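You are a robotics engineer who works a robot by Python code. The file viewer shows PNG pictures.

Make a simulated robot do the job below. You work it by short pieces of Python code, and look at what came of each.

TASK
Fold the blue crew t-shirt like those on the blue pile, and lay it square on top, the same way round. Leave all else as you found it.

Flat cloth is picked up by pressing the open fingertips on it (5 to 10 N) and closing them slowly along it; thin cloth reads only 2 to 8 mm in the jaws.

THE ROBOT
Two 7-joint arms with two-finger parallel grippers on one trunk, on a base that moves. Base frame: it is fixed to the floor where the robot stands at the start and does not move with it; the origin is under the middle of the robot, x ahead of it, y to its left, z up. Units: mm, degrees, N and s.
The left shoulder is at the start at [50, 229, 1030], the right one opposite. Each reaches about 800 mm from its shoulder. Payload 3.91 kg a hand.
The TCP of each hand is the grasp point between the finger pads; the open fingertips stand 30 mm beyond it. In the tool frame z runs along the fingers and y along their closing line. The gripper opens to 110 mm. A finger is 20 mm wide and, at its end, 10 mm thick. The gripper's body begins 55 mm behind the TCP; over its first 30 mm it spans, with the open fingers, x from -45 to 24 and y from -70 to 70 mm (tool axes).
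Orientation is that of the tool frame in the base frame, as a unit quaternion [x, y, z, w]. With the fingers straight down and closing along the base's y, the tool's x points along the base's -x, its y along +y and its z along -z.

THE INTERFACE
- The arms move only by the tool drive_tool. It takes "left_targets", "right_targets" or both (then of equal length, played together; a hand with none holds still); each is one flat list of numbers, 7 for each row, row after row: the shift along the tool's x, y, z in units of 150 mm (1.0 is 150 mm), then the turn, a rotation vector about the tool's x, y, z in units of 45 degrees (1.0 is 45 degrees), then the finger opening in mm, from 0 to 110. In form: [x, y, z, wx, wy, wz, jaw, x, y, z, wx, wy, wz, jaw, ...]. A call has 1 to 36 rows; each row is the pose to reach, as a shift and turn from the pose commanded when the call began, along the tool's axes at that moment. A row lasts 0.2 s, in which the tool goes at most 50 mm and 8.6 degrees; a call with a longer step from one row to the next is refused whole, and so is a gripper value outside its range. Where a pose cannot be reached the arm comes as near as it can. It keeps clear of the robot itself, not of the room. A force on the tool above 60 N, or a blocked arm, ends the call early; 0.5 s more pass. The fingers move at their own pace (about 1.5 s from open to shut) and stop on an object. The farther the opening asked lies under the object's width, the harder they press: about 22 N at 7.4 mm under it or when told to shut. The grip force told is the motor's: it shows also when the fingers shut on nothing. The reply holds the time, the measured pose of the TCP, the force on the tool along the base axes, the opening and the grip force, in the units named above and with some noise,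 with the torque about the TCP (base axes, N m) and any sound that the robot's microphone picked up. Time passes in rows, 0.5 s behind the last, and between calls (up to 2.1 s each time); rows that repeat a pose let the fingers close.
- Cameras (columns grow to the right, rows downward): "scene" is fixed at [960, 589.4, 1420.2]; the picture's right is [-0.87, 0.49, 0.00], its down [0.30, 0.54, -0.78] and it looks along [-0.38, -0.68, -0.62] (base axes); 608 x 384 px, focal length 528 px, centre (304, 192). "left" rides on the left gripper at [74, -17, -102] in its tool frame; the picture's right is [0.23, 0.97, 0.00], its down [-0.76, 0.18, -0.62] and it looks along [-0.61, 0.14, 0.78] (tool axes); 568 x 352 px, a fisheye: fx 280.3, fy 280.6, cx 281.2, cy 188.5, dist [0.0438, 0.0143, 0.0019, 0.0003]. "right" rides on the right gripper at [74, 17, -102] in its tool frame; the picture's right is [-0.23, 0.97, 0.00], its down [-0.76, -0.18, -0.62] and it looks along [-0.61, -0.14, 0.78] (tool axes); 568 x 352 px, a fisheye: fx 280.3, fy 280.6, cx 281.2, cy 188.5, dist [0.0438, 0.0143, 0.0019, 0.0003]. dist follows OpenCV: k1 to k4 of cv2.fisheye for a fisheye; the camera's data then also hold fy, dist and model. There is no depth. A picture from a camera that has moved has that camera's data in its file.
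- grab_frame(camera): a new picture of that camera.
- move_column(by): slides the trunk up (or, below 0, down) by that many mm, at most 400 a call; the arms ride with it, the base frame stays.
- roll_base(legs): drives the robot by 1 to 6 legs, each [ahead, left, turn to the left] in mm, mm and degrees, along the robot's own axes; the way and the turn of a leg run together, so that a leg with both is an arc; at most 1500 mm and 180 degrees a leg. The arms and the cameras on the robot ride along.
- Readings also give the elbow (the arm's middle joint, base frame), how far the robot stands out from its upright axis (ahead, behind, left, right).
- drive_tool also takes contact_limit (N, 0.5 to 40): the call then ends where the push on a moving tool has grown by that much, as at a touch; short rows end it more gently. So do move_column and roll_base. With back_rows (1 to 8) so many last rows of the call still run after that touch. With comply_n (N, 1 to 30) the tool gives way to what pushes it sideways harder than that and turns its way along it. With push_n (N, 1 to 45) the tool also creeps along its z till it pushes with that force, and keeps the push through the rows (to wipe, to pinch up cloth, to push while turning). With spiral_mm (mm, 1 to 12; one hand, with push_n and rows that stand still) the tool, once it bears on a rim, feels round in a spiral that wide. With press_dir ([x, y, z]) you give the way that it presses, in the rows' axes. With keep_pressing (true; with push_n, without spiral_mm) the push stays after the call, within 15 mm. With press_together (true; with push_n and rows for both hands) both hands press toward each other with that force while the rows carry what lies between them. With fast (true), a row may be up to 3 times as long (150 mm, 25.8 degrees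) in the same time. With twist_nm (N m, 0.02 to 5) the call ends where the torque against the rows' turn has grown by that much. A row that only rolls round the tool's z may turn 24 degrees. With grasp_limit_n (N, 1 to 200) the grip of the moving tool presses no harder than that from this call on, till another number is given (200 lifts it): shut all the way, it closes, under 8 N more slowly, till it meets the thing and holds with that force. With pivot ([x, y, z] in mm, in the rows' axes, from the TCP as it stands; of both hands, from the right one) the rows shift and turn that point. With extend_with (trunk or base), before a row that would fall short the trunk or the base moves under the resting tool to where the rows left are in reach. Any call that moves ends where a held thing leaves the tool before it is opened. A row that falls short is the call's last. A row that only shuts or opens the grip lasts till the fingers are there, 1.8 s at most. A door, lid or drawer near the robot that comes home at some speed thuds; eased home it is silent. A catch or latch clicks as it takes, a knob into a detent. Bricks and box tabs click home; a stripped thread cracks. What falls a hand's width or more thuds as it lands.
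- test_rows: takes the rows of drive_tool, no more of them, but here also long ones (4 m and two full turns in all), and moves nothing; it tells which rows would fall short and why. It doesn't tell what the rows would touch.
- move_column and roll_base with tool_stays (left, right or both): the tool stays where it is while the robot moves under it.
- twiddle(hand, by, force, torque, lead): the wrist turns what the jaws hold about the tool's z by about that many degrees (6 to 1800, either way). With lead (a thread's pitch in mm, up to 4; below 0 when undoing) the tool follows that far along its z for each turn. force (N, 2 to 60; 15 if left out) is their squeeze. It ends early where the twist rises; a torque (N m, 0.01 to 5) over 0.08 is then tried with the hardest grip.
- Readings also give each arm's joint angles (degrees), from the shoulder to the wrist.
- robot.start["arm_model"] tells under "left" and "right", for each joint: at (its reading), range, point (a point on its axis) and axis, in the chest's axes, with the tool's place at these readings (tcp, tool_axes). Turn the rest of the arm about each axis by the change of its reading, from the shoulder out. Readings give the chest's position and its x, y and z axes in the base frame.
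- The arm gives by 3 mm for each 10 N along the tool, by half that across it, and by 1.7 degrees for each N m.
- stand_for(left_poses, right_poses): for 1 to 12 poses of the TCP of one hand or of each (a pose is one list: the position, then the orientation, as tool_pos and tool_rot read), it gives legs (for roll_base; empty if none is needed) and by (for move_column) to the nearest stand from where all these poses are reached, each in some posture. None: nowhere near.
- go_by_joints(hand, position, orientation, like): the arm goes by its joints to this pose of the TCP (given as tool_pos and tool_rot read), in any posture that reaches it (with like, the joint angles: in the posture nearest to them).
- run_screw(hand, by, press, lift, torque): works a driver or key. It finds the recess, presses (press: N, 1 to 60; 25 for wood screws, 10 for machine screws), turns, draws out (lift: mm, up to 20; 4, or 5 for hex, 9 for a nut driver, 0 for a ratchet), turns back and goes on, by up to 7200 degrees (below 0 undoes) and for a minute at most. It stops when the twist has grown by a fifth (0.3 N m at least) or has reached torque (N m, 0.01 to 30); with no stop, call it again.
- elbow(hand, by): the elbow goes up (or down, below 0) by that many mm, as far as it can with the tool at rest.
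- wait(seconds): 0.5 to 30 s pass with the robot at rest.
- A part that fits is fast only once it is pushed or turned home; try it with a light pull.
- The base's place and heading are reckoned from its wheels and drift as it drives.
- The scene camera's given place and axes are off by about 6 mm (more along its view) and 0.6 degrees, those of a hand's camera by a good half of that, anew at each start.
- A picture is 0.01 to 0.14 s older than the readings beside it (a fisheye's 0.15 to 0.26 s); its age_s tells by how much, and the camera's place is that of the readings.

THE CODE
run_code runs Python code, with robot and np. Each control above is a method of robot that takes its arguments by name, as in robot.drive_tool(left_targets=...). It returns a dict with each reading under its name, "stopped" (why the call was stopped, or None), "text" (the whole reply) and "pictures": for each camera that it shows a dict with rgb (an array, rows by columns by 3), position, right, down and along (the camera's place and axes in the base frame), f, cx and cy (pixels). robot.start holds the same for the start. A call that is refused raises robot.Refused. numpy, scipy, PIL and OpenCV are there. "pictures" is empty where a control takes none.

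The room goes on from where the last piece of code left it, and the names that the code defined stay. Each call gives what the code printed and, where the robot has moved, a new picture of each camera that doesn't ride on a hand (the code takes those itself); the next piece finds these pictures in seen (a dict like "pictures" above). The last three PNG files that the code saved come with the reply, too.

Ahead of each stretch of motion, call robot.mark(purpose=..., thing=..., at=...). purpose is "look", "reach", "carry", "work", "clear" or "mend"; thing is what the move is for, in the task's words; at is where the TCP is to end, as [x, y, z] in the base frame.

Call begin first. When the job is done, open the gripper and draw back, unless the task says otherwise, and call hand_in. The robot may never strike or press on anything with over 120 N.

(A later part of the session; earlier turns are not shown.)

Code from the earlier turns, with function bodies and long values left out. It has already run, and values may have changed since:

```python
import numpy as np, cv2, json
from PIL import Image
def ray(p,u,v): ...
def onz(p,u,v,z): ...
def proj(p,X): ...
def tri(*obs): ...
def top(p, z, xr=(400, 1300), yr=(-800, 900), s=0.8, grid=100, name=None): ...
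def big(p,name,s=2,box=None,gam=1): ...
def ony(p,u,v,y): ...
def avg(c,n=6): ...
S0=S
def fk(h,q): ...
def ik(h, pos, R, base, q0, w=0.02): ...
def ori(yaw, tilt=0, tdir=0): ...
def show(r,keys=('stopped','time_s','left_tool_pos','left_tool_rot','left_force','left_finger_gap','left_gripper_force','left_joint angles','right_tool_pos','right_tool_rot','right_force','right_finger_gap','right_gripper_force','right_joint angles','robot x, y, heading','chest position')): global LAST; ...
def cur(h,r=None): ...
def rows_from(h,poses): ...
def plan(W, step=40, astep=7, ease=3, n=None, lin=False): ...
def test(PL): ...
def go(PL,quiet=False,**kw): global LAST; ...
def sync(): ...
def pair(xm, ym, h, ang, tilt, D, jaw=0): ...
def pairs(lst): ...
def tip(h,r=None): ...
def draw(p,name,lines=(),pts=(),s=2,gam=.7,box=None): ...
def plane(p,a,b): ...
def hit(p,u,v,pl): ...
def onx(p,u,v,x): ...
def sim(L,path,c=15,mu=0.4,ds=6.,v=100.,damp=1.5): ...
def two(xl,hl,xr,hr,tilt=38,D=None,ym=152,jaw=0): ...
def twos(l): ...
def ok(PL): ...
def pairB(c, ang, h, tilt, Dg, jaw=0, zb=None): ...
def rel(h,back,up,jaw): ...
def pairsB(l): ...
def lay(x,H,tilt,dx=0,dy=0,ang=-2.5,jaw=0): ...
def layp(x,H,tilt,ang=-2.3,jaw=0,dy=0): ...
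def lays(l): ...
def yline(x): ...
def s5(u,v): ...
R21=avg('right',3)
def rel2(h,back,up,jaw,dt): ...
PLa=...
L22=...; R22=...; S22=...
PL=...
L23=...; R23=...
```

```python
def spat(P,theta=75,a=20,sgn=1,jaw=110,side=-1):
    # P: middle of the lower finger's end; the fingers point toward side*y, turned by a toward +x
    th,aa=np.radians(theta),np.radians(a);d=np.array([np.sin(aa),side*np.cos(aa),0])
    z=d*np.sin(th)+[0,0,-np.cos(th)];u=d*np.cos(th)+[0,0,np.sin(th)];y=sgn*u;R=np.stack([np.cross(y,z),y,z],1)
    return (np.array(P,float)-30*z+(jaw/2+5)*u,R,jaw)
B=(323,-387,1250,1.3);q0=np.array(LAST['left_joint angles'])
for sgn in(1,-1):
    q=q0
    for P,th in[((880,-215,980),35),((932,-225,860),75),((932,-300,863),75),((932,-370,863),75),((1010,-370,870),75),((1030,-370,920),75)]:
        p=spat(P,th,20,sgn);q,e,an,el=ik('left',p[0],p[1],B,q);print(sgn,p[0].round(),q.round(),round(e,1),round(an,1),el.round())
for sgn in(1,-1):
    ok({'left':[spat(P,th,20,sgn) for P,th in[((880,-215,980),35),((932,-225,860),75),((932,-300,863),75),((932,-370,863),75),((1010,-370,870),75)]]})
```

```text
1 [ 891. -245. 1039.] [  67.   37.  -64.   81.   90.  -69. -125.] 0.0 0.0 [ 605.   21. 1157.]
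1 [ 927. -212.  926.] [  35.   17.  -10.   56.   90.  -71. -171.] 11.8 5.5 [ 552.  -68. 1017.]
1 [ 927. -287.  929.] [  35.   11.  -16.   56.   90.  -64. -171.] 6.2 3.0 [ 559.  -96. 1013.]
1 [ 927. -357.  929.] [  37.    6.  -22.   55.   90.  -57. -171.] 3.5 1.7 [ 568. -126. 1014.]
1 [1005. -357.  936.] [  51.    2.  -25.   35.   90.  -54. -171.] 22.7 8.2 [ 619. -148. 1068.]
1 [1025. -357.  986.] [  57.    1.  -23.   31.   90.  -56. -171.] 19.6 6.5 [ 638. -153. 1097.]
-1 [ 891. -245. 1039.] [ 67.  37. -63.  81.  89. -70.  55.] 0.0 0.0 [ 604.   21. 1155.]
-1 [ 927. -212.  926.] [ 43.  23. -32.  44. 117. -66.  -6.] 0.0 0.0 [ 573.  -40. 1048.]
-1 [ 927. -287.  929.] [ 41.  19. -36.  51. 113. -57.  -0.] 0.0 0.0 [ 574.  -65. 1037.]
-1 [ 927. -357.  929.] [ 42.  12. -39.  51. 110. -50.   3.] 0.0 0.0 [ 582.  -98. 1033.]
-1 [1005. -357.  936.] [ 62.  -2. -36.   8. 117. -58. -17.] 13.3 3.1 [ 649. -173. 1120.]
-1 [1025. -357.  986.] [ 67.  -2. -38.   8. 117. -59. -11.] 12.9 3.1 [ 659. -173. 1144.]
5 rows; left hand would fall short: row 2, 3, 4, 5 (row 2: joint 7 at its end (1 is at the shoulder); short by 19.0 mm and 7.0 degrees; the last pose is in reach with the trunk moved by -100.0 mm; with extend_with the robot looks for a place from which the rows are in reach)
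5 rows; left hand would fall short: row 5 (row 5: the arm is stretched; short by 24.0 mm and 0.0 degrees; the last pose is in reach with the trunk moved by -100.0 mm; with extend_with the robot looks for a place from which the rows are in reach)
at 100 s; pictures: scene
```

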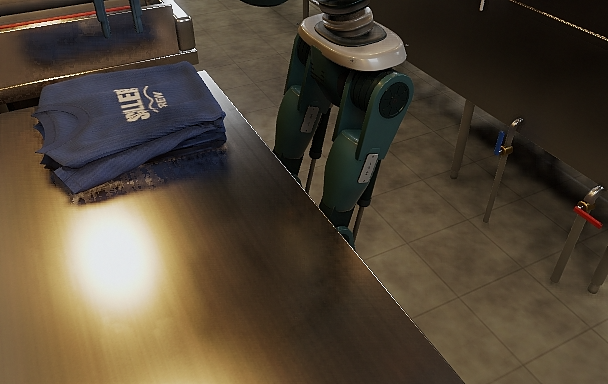

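```python
robot.mark(purpose='mend',thing='blue crew t-shirt',at=[927,-212,926])
r=robot.move_column(by=-80);LAST=r;sync();print(r['stopped'],r['left_tool_pos'],r['right_tool_pos'])
PL=plan({'left':[spat((880,-205,935),40,35,-1,90),spat((930,-218,862),75,20,-1)]},step=30,astep=7.5,ease=2)
print(np.array([p[0]+30*p[1][:,2]+(p[2]/2+10)*p[1][:,1] for p in PL['left']]).round()[::3])
if ok(PL):
    r=go(PL)
    L24=avg('left',3);S24=avg('scene',2);big(S24,'a.png',4,(0,40,300,260),.6);draw(L24,'c.png')
```

```text
None [799.5, -291.0, 1030.6] [762.7, -635.1, 1064.4]
[[ 831. -290. 1000.]
 [ 843. -272.  997.]
 [ 854. -253.  990.]
 [ 862. -235.  981.]
 [ 868. -220.  969.]
 [ 872. -209.  955.]
 [ 876. -203.  940.]
 [ 891. -204.  917.]
 [ 918. -212.  874.]]
27 rows; every row is in reach
time_s: 107.5
left_tool_pos: [924.0, -204.5, 927.6]
left_tool_rot: [-0.139, 0.782, -0.598, 0.107]
left_force: [0.0, -0.7, -0.9]
left_wrist_torque: [-0.02, -0.03, -0.03]
left_finger_gap: 108.5
left_gripper_force: 0.1
left_joint angles: [45.3, 33.8, -40.1, 62.1, 122.0, -59.7, 8.0]
left_elbow: [564.8, 8.0, 994.7]
right_tool_pos: [762.3, -634.9, 1063.3]
right_tool_rot: [0.724, 0.688, 0.031, 0.03]
right_force: [-0.4, 0.0, -0.4]
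right_wrist_torque: [0.0, 0.01, -0.01]
right_finger_gap: 79.6
right_gripper_force: 0.0
right_joint angles: [116.2, 57.8, -106.8, 111.5, -79.2, 87.4, -34.0]
right_elbow: [550.9, -862.6, 1246.5]
left joints allow a turn about the tool's z of: [180.0, -180.0]
trunk travel left (down, up): [-391.0, 112.0]
robot x, y, heading: [324.8, -387.2, 1.0]
stands out: [630.0, 295.0, 462.0, 549.0]
chest position: [321.9, -386.8, 1170.4]
chest axes: [[0.9997, 0.0228, 0.0], [-0.0228, 0.9997, 0.0], [0.0, 0.0, 1.0]]
at 107 s; pictures: scene, a.png, c.png
```

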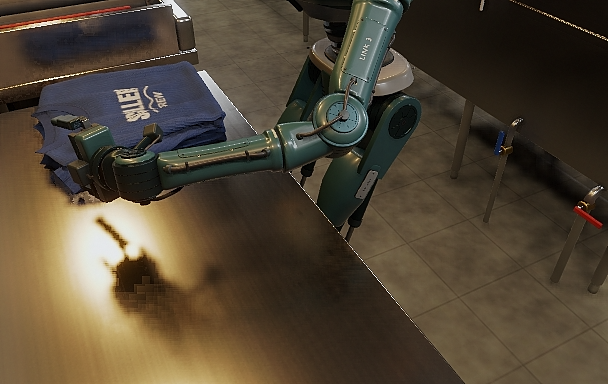

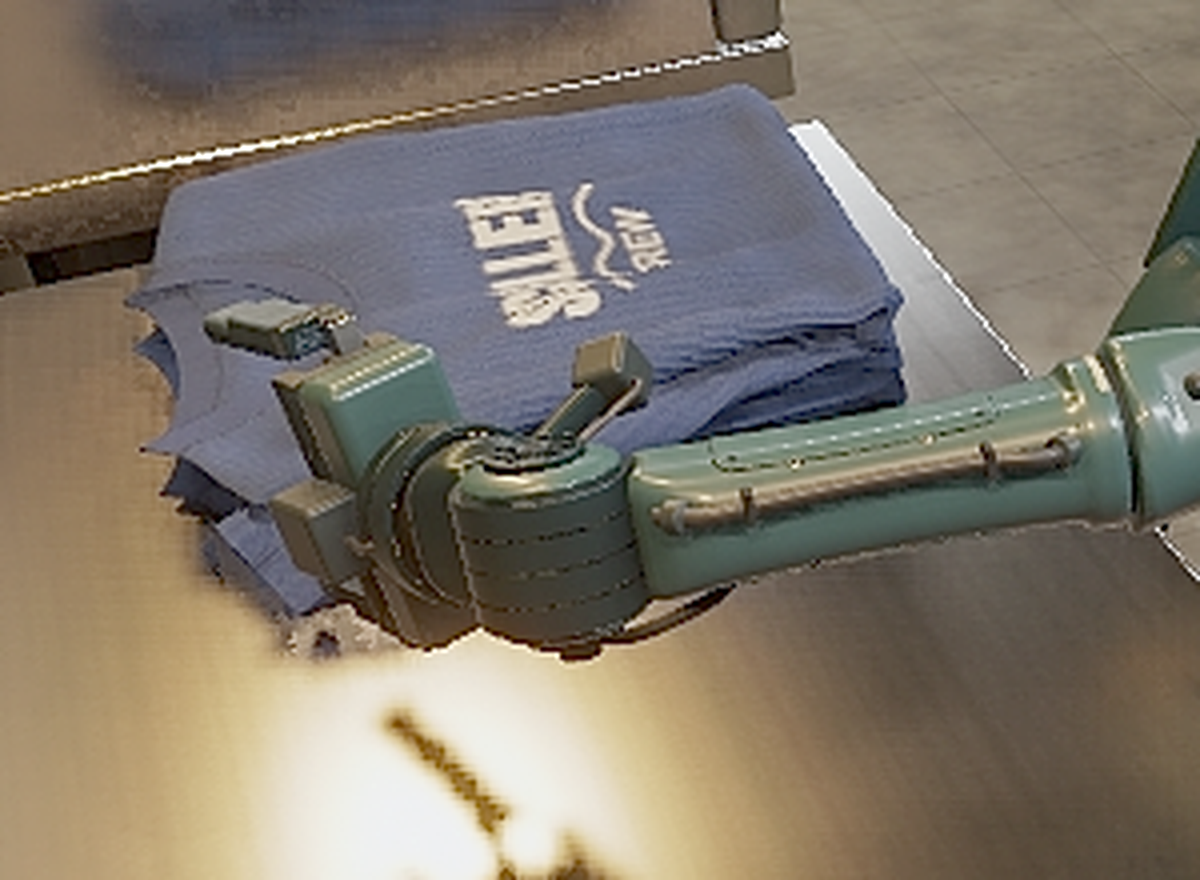

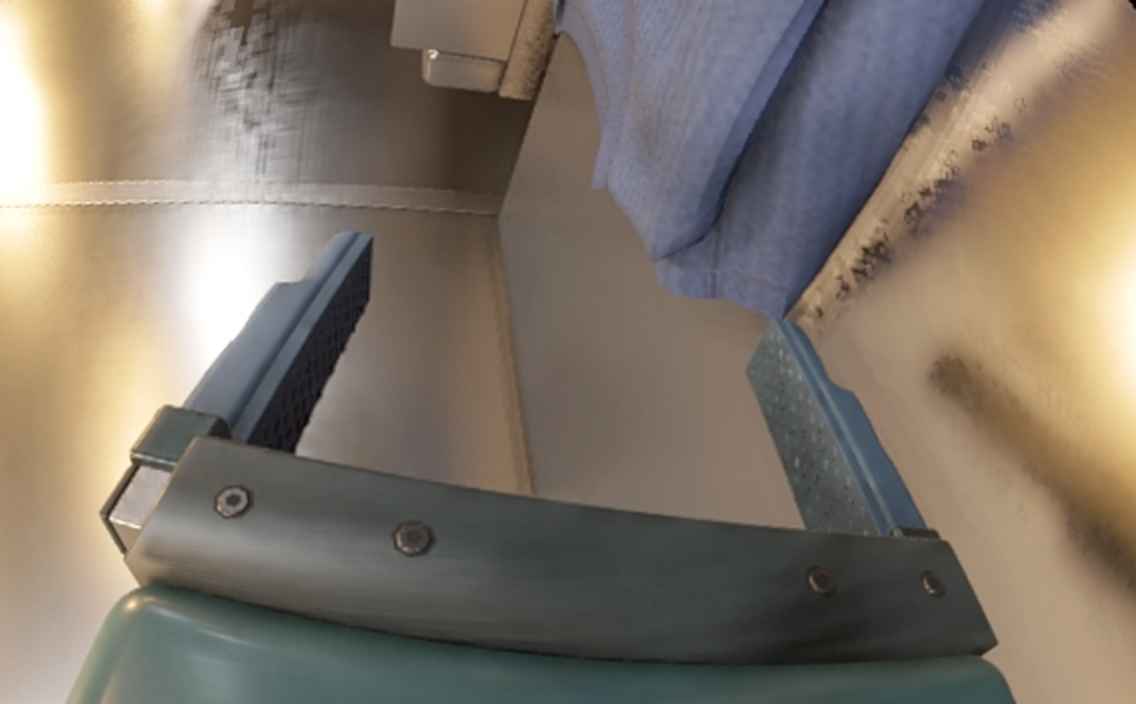

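```python
def virt(p,name,target,f=900,W=1200,H=800,pts=(),gam=.75,lines=()):
    o=np.array(p['position']);al=np.array(target,float)-o;al/=np.linalg.norm(al);ri=np.cross(al,[0,0,1.]);ri/=np.linalg.norm(ri);dn=np.cross(al,ri)
    U,V=np.meshgrid(np.arange(W)-W/2,np.arange(H)-H/2);X=o+100*(al+U[...,None]/f*ri+V[...,None]/f*dn)
    uv=proj(p,X).astype(np.float32);im=cv2.remap(p['rgb'],uv[...,0],uv[...,1],cv2.INTER_CUBIC);im=np.ascontiguousarray((255*(im/255.)**gam).astype(np.uint8))
    q=dict(position=o,right=ri,down=dn,along=al,f=f,cx=W/2,cy=H/2)
    for a,b,c in lines:
        u=proj(q,np.array([a,b],float)).round().astype(int);cv2.line(im,tuple(map(int,u[0])),tuple(map(int,u[1])),c,1)
    for t in pts:
        u=proj(q,np.array(t,float));cv2.circle(im,(int(u[0]),int(u[1])),4,(0,255,0),1)
    Image.fromarray(im).save(name);return q
def ftip():
    p,R=cur('left');return p+30*R[:,2]+(LAST['left_finger_gap']/2+5)*R[:,1]
print(ftip(),L24['position'])
print('shL',tri((L24,655/2,260/2),(L23,812/2,150/2)),'flapcorner',tri((L24,660/2,283/2),(L23,830/2,160/2)),'fold',tri((L24,786/2,318/2),(L23,800/2,95/2)))
pl=plane(L24,(720/2,222/2),(826/2,2/2))
for uv in[(790,128),(720,113),(640,102),(560,94)]: print('crease',hit(L23,uv[0]/2,uv[1]/2,pl).round())
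PE=[((650,-276,855),(957,-287,855),(255,0,0))]
V24=virt(L24,'a.png',(920,-280,860),lines=PE,pts=[ftip(),(930,-270,862)])
```

```text
[ 928.70986841 -217.08872005  862.56228965] [ 821.6 -142.5  969.8]
shL (array([ 963.7, -276.9,  861.9]), [1.4, 1.4]) flapcorner (array([ 986.2, -283.1,  847.2]), [0.4, 0.4]) fold (array([ 965.1, -250.8,  806.4]), [1.6, 1.6])
crease [ 948. -269.  850.]
crease [ 895. -271.  858.]
crease [ 843. -274.  864.]
crease [ 795. -277.  870.]
at 107 s; pictures: a.png
```

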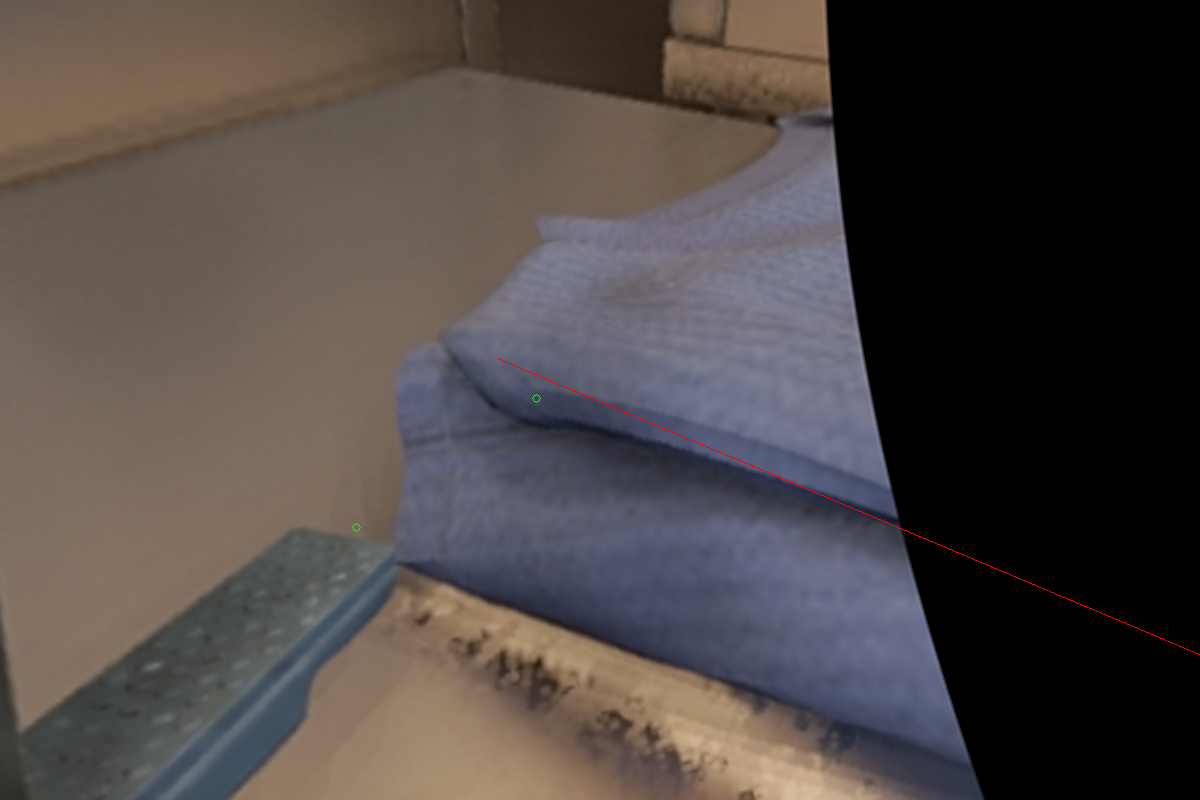

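```python
off=np.array([0,0,0.])
PL=plan({'left':[spat(P,75,20,-1) for P in[(929,-248,853),(928,-267,852.5),(928,-276,858),(928,-284,865),(928,-298,866)]]},step=5,ease=1,lin=True)
if ok(PL):
    robot.mark(purpose='mend',thing='blue crew t-shirt',at=[923,-285,932])
    r=go(PL,contact_limit=3);print(ftip())
    L25=avg('left',2);S25=avg('scene',2);big(S25,'a.png',4,(0,40,300,260),.6);V25=virt(L25,'c.png',ftip(),lines=PE,pts=[ftip()])
```

```text
20 rows; every row is in reach
time_s: 111.8
left_tool_pos: [923.0, -284.4, 930.6]
left_tool_rot: [-0.138, 0.783, -0.596, 0.107]
left_force: [0.9, 1.1, 0.6]
left_wrist_torque: [0.07, -0.05, -0.01]
left_finger_gap: 108.0
left_gripper_force: 0.0
left_joint angles: [46.2, 28.9, -45.4, 67.7, 117.3, -50.1, 14.5]
left_elbow: [574.4, -18.7, 987.4]
right_tool_pos: [762.4, -634.8, 1063.2]
right_tool_rot: [0.724, 0.688, 0.031, 0.03]
right_force: [0.0, -1.1, 0.5]
right_wrist_torque: [0.01, -0.05, 0.01]
right_finger_gap: 79.6
right_gripper_force: 0.0
right_joint angles: [116.1, 57.8, -106.8, 111.5, -79.3, 87.3, -34.0]
right_elbow: [550.9, -862.6, 1246.5]
left joints allow a turn about the tool's z of: [190.0, -180.0]
trunk travel left (down, up): [-391.0, 112.0]
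robot x, y, heading: [324.8, -387.2, 1.0]
stands out: [627.0, 295.0, 440.0, 548.0]
chest position: [322.0, -386.7, 1170.7]
chest axes: [[0.9997, 0.0227, -0.0001], [-0.0227, 0.9997, -0.0001], [0.0001, 0.0001, 1.0]]
[ 927.74216408 -296.76257782  865.74879685]
at 112 s; pictures: scene, a.png, c.png
```

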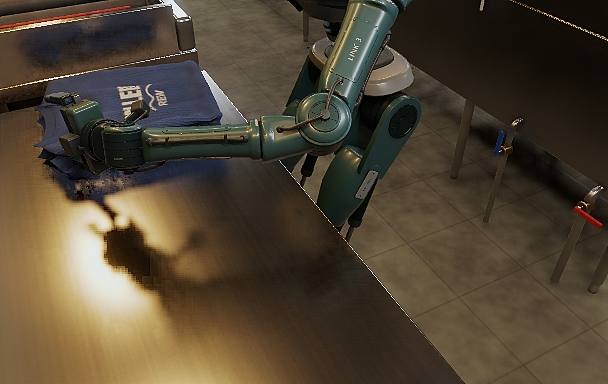

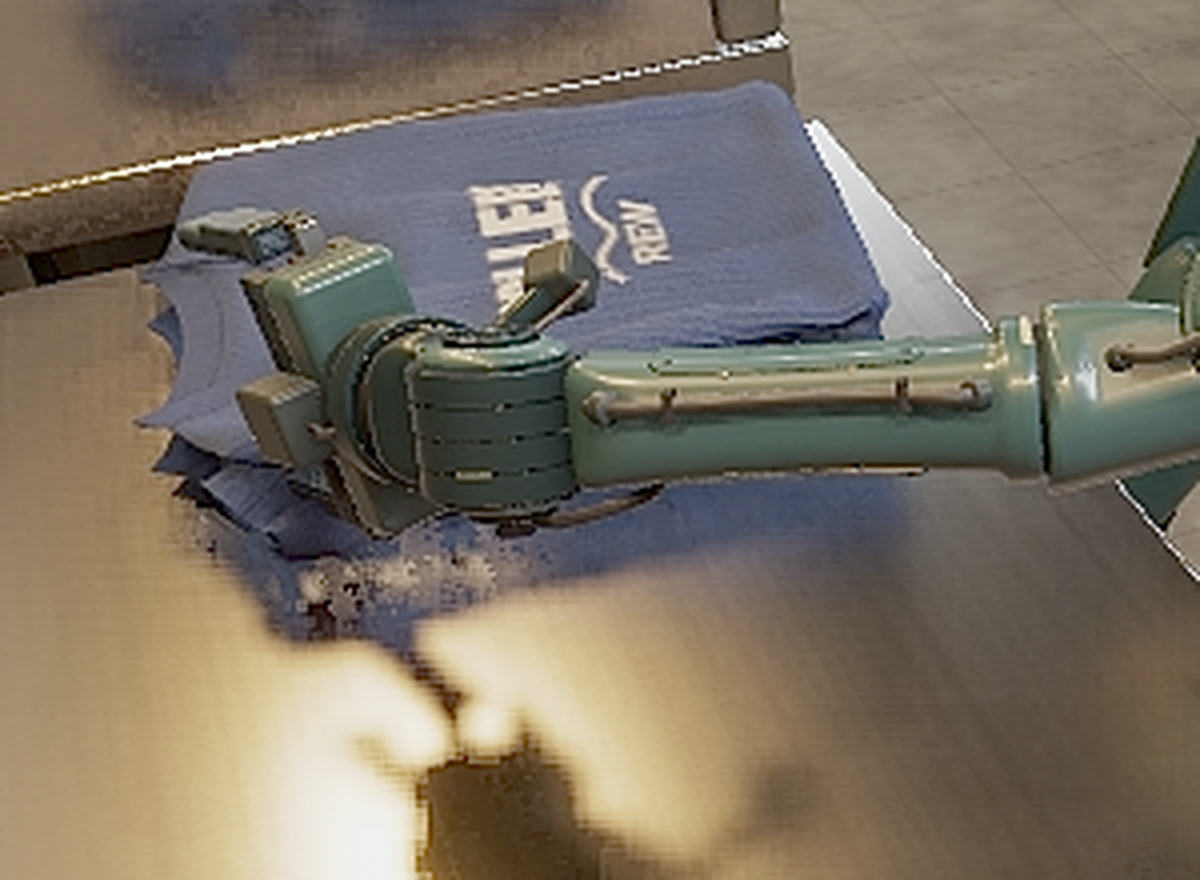

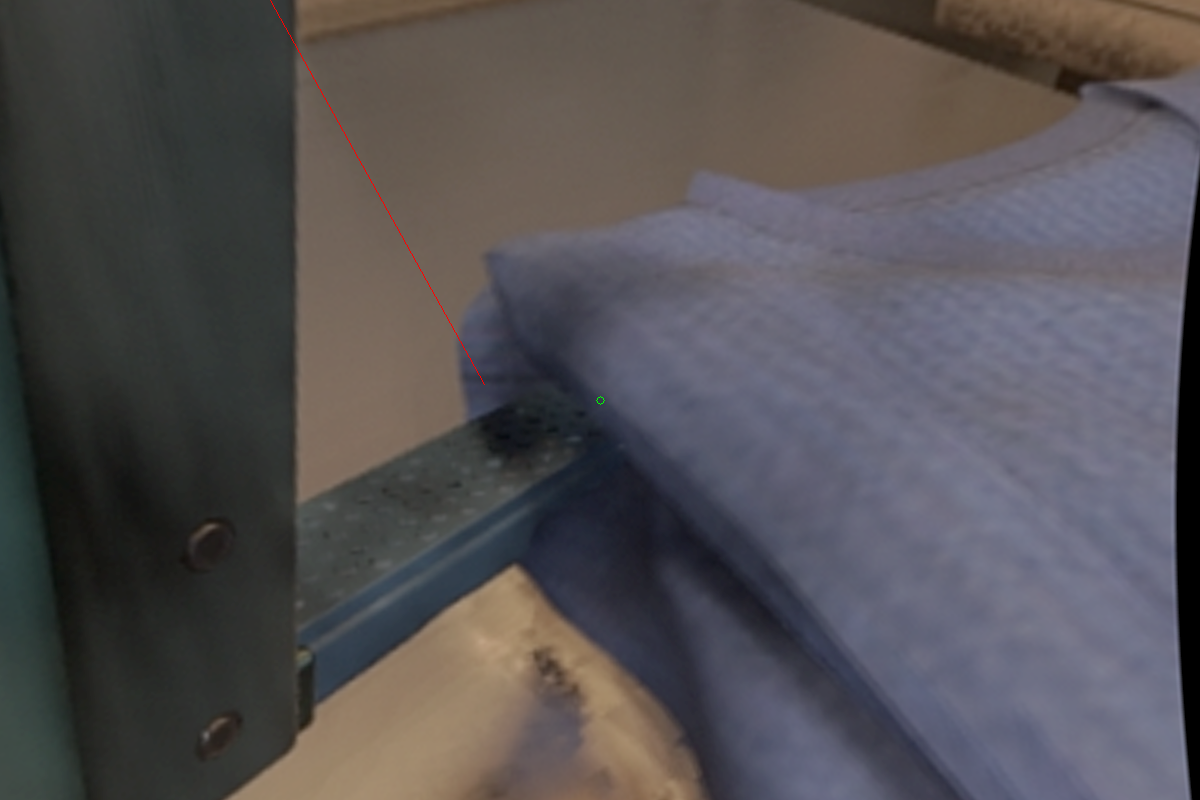

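```python
S25=avg('scene',3)
def crop(p,box,s,gam=.55):
    im=p['rgb'][box[1]:box[3],box[0]:box[2]];im=(255*(im/255.)**gam).astype(np.uint8)
    return np.array(Image.fromarray(im).resize((im.shape[1]*s,im.shape[0]*s),Image.LANCZOS))
Image.fromarray(np.hstack([crop(p,(20,90,90,200),6) for p in(S0,S24,S25)])).save('a.png')
Image.fromarray(np.hstack([crop(p,(170,50,240,160),6) for p in(S0,S24,S25)])).save('b.png')
draw(L25,'c.png')
```

```text
at 112 s; pictures: a.png, b.png, c.png
```

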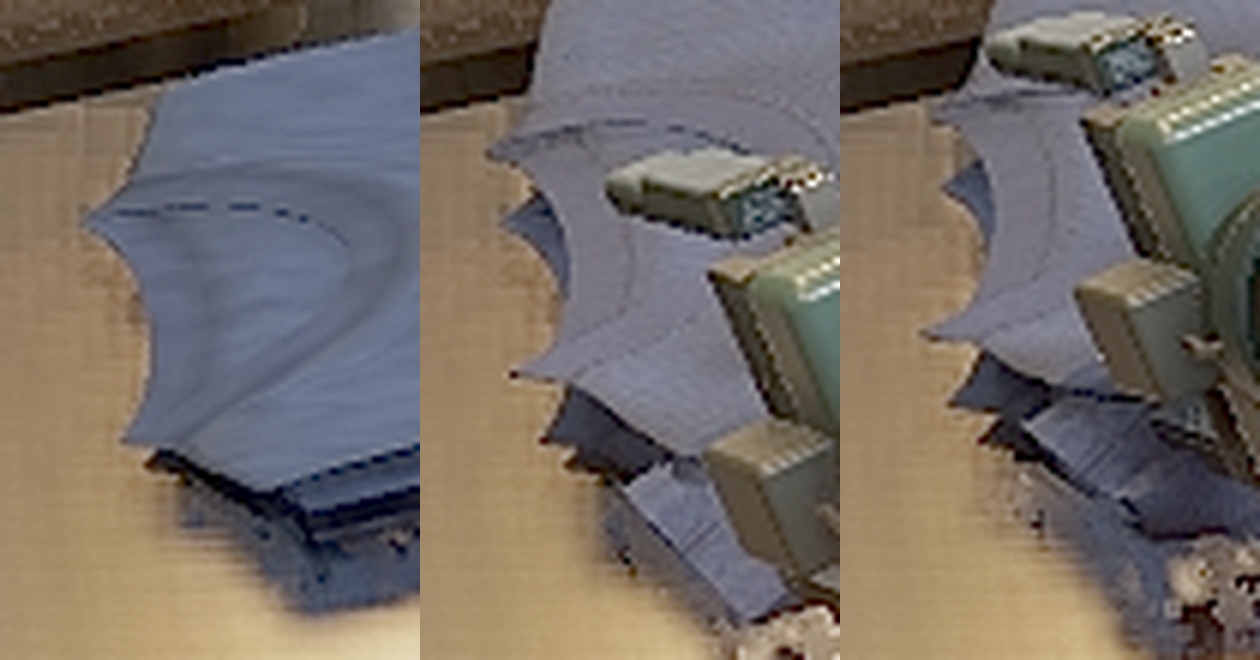

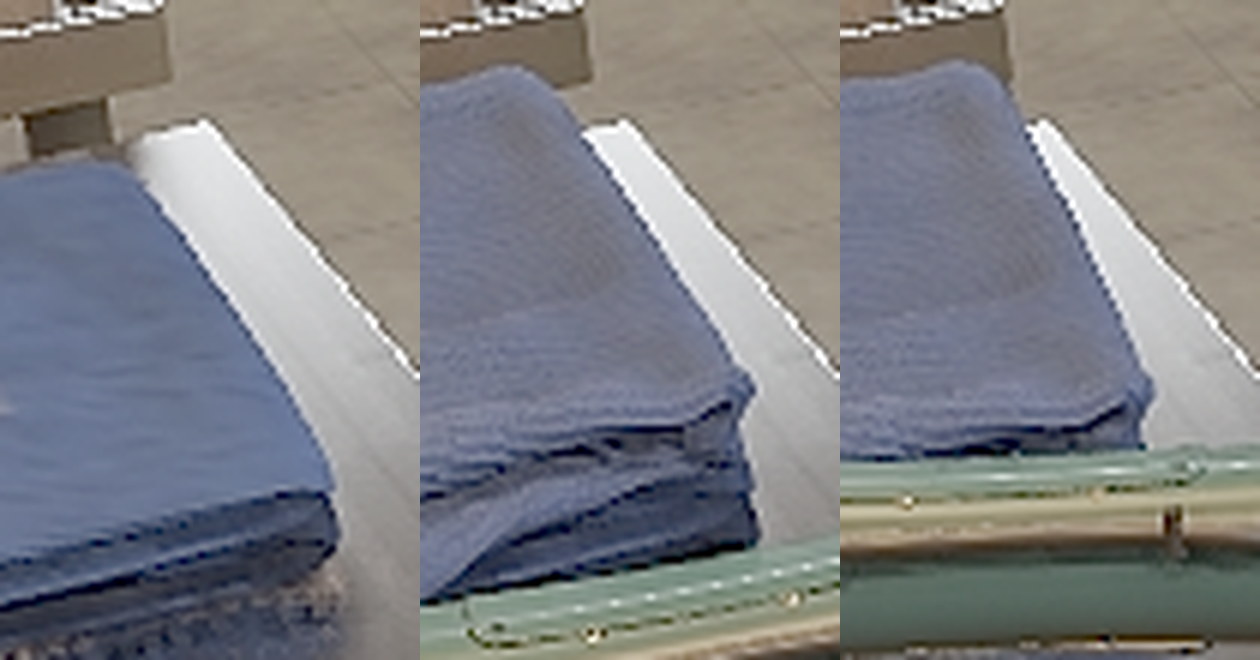

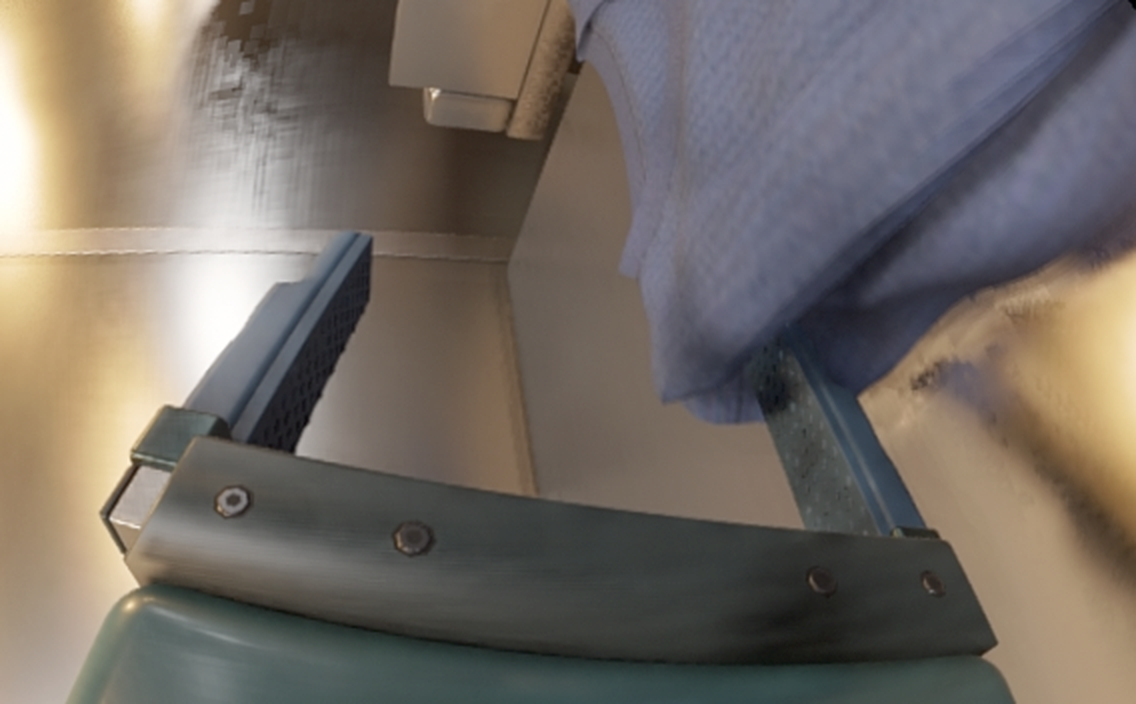

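```python
def c6(u,v,i,box): return (box[0]+(u-420*i)/6-.42,box[1]+v/6-.42)
bx=(20,90)
for n,a,b in[('pile tipL',(122,440),(948,405)),('pile tipR',(80,222),(942,190))]:
    print(n,onz(S0,*c6(*a,0,bx),850).round(),onz(S25,*c6(*b,2,bx),850).round())
bx=(170,50)
for n,a,b in[('near L',(755,385),(1153,392)),('near R',(512,67),(960,64))]:
    print(n,onz(S24,*c6(*a,1,bx),880).round(),onz(S25,*c6(*b,2,bx),880).round())
R25=avg('right',3);draw(R25,'a.png')
# grill: near wall
print('flange',tri((R23,327/2,272/2),(S0,395/2,128/2)),'post top',tri((R23,300/2,350/2),(S0,385/2,35/2)))
pl=plane(S0,(0,30/2),(345/2,4/2))
for uv in[(420,362),(600,325),(900,222)]: print('wall top',hit(R23,uv[0]/2,uv[1]/2,pl).round())
```

```text
pile tipL [ 997. -353.  850.] [ 998. -376.  850.]
pile tipR [ 991. -498.  850.] [ 981. -517.  850.]
near L [ 643. -303.  880.] [ 651. -303.  880.]
near R [ 630. -584.  880.] [ 620. -581.  880.]
flange (array([ 557. , -713.5,  805.2]), [4.2, 4.2]) post top (array([ 559.2, -719.5,  925.8]), [4.0, 4.0])
wall top [ 663. -726.  979.]
wall top [ 769. -731.  987.]
wall top [ 936. -703. 1011.]
at 112 s; pictures: a.png
```

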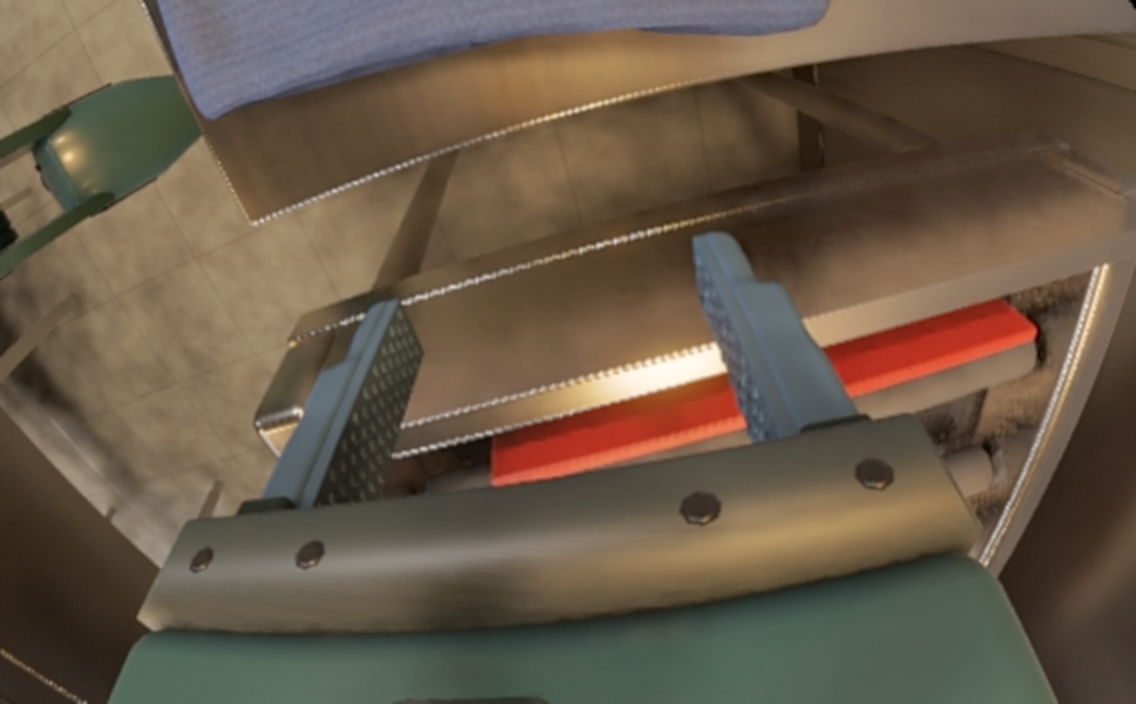

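```python
print('post',tri((R23,300/2,350/2),(R25,260/2,420/2),(S0,385/2,35/2)),'red',tri((R23,497/2,400/2),(R25,492/2,487/2)),'far top',tri((R23,1030/2,207/2),(R25,1100/2,265/2)))
for z in(940,970,1000): print(z,[onz(R25,u/2,v/2,z).round()[:2].tolist() for u,v in[(400,428),(720,348),(1000,260)]])
for uv in[(212,120),(420,57),(520,35),(600,28),(700,35),(780,34),(815,27),(830,2)]: print(uv,onz(R25,uv[0]/2,uv[1]/2,860).round()[:2],onz(R25,uv[0]/2,uv[1]/2,885).round()[:2])
print(onz(R25,252/2,224/2,821).round(),onz(R25,800/2,66/2,821).round())
B=(322,-387,1170,1.3);q=np.array(LAST['right_joint angles'])
for pos,R in[((870,-622,950),ori(-96)),((875,-622,858),ori(-96)),((875,-573,858),ori(-93))]:
    q,e,an,el=ik('right',pos,R,B,q);print(q.round(),round(e,1),el.round())
```

```text
post (array([ 560.5, -717.8,  925.1]), [3.1, 3.5, 5.4]) red (array([ 685.5, -791.5,  947.1]), [1.2, 1.2]) far top (array([1108.2, -764.4,  937.6]), [4.7, 4.7])
940 [[651.0, -737.0], [826.0, -743.0], [1003.0, -739.0]]
970 [[668.0, -714.0], [819.0, -719.0], [973.0, -715.0]]
1000 [[684.0, -691.0], [812.0, -695.0], [942.0, -692.0]]
(212, 120) [ 600. -557.] [ 615. -558.]
(420, 57) [ 722. -573.] [ 726. -573.]
(520, 35) [ 774. -580.] [ 774. -578.]
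(600, 28) [ 814. -588.] [ 810. -586.]
(700, 35) [ 864. -604.] [ 857. -600.]
(780, 34) [ 909. -612.] [ 898. -608.]
(815, 27) [ 931. -611.] [ 918. -607.]
(830, 2) [ 942. -599.] [ 928. -596.]
[ 568. -629.  821.] [ 937. -640.  821.]
[  99.   40. -109.   80.  -81.   78.  -45.] 0.0 [ 630. -792. 1201.]
[  89.   36. -112.   74.  -84.   68.  -46.] 0.0 [ 642. -777. 1158.]
[  89.   30. -111.   73.  -84.   69.  -44.] 0.0 [ 657. -749. 1156.]
at 112 s; pictures: none, as the robot has not moved
```

```python
PL=plan({'right':[((860,-634,950),ori(-96),62),((873,-633,861),ori(-96),60)],
         'left':[spat((928,-297,872),75,20,-1),spat((928,-298,875),75,20,-1)]},step=25,ease=2)
if ok(PL):
    robot.mark(purpose='mend',thing='blue pile',at=[875,-572,861])
    r=go(PL);print(ftip())
    L26=avg('left',2);R26=avg('right',2);S26=avg('scene',2);big(S26,'a.png',4,(0,20,300,240),.6);V=virt(L26,'c.png',ftip(),pts=[ftip()]);draw(R26,'b.png')
```

```text
13 rows; every row is in reach
time_s: 115.0
left_tool_pos: [923.6, -284.9, 939.2]
left_tool_rot: [-0.138, 0.783, -0.597, 0.106]
left_force: [-0.2, 0.6, -0.2]
left_wrist_torque: [0.0, 0.0, 0.02]
left_finger_gap: 108.5
left_gripper_force: 0.0
left_joint angles: [46.7, 29.4, -45.4, 68.8, 117.0, -49.9, 16.1]
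left_elbow: [576.0, -14.5, 992.5]
right_tool_pos: [872.3, -631.9, 855.4]
right_tool_rot: [0.744, 0.668, -0.001, -0.001]
right_force: [0.5, -0.8, 0.3]
right_wrist_torque: [0.01, 0.0, 0.02]
right_finger_gap: 59.7
right_gripper_force: 0.0
right_joint angles: [88.8, 37.6, -112.5, 74.2, -84.1, 67.6, -46.9]
right_elbow: [637.5, -783.8, 1158.9]
left joints allow a turn about the tool's z of: [190.0, -180.0]
right joints allow a turn about the tool's z of: [220.0, -120.0]
trunk travel left (down, up): [-391.0, 112.0]
robot x, y, heading: [324.8, -387.2, 1.0]
stands out: [627.0, 295.0, 442.0, 475.0]
chest position: [324.2, -387.7, 1171.4]
chest axes: [[0.9997, 0.0227, -0.0001], [-0.0227, 0.9997, 0.0], [0.0001, 0.0, 1.0]]
[ 928.21858333 -297.32647268  874.12455175]
at 115 s; pictures: scene, a.png, c.png, b.png
```

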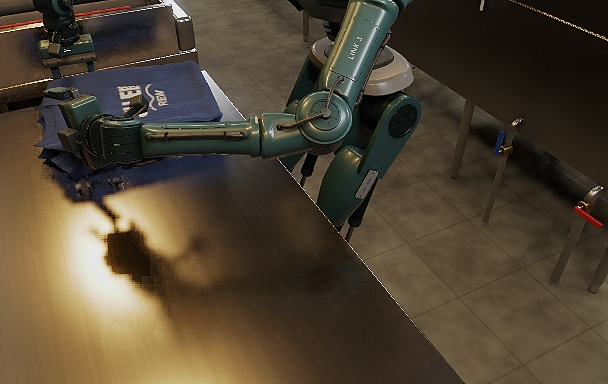

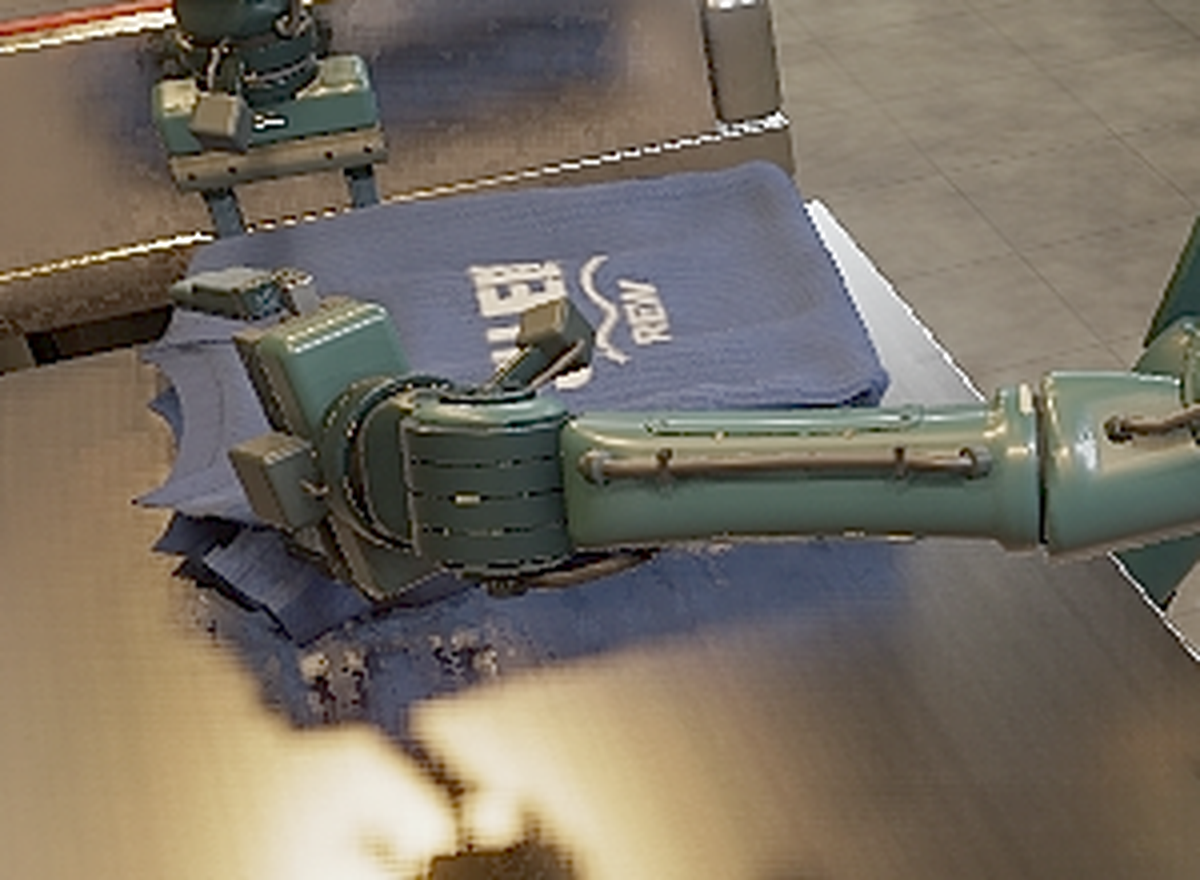

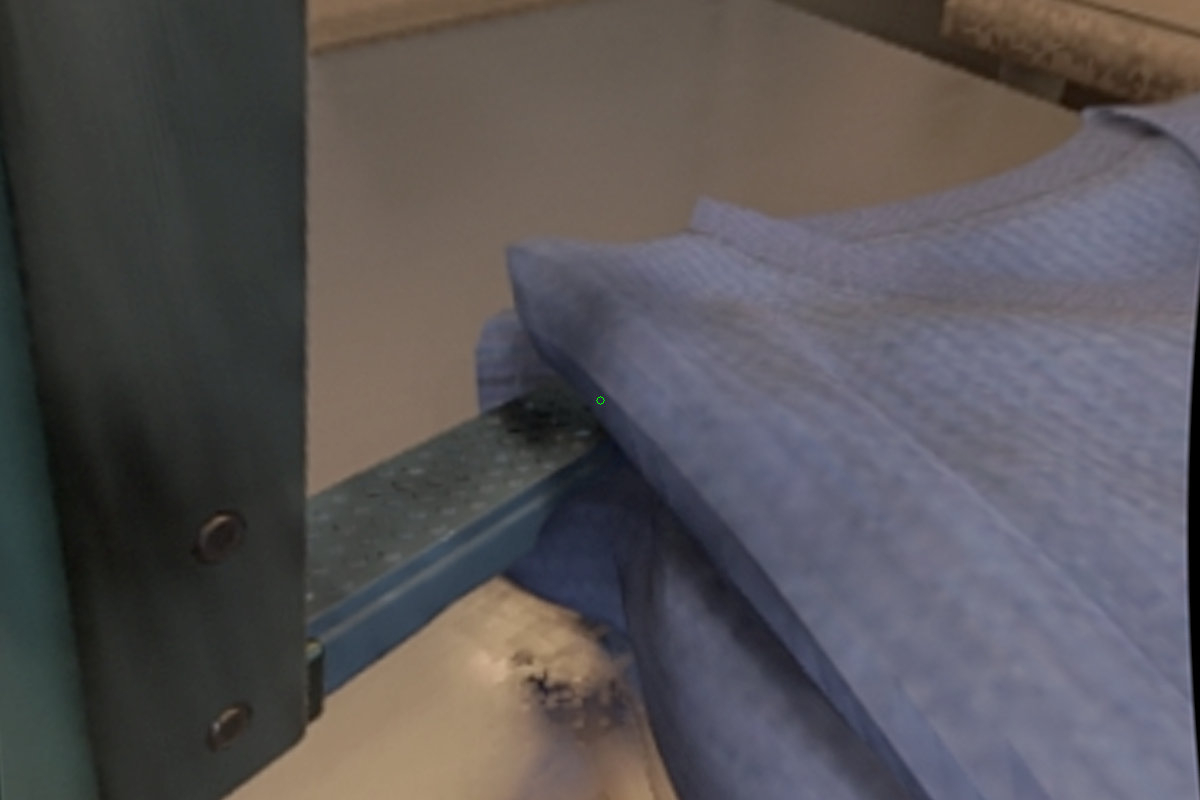

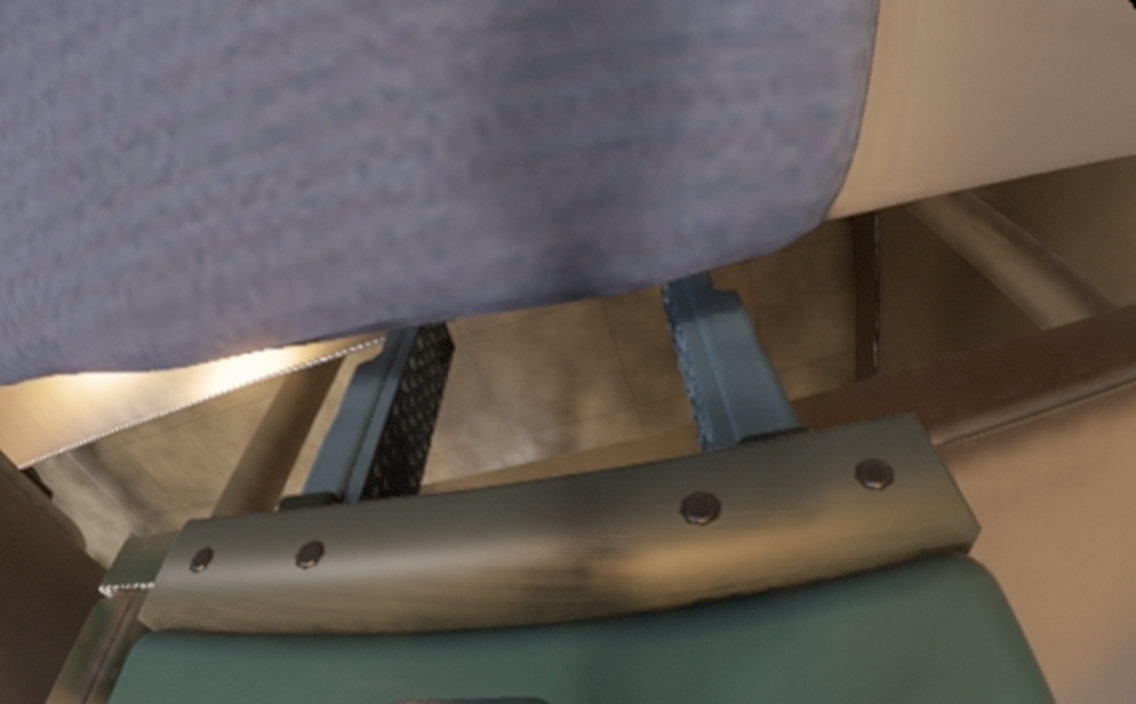

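```python
sync()
PL=plan({'right':[((873,-625,860),ori(-96),60),((874,-590,860),ori(-96),60)]},step=5,ease=1,lin=True)
r=go(PL,contact_limit=4)
L27=avg('left',2);R27=avg('right',2);S27=avg('scene',2);big(S27,'a.png',4,(0,20,300,240),.6);V=virt(L27,'c.png',ftip(),pts=[ftip()]);draw(R27,'b.png')
```

```text
time_s: 118.5
left_tool_pos: [923.4, -284.9, 939.2]
left_tool_rot: [-0.138, 0.783, -0.597, 0.106]
left_force: [0.1, 0.7, 0.1]
left_wrist_torque: [0.02, 0.01, 0.02]
left_finger_gap: 108.5
left_gripper_force: 0.0
left_joint angles: [46.7, 29.4, -45.4, 68.8, 117.0, -49.9, 16.1]
left_elbow: [576.0, -14.5, 992.5]
right_tool_pos: [873.1, -589.8, 864.9]
right_tool_rot: [0.743, 0.67, 0.002, -0.001]
right_force: [-0.1, 0.0, 0.3]
right_wrist_torque: [0.02, -0.01, -0.04]
right_finger_gap: 59.6
right_gripper_force: 0.0
right_joint angles: [89.3, 33.2, -111.4, 74.7, -84.4, 68.7, -42.2]
right_elbow: [649.8, -763.6, 1161.6]
right joints allow a turn about the tool's z of: [210.0, -130.0]
trunk travel left (down, up): [-392.0, 111.0]
robot x, y, heading: [324.8, -387.2, 1.0]
stands out: [627.0, 295.0, 442.0, 455.0]
chest position: [324.1, -387.7, 1171.4]
chest axes: [[0.9997, 0.0228, 0.0], [-0.0228, 0.9997, 0.0], [0.0, 0.0, 1.0]]
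stopped in row 11 (right hand): the force on the tool changed by as much as was asked; the commanded pose now lies on the row's line, as far along as the tool got
at 119 s; pictures: scene, a.png, c.png, b.png
```

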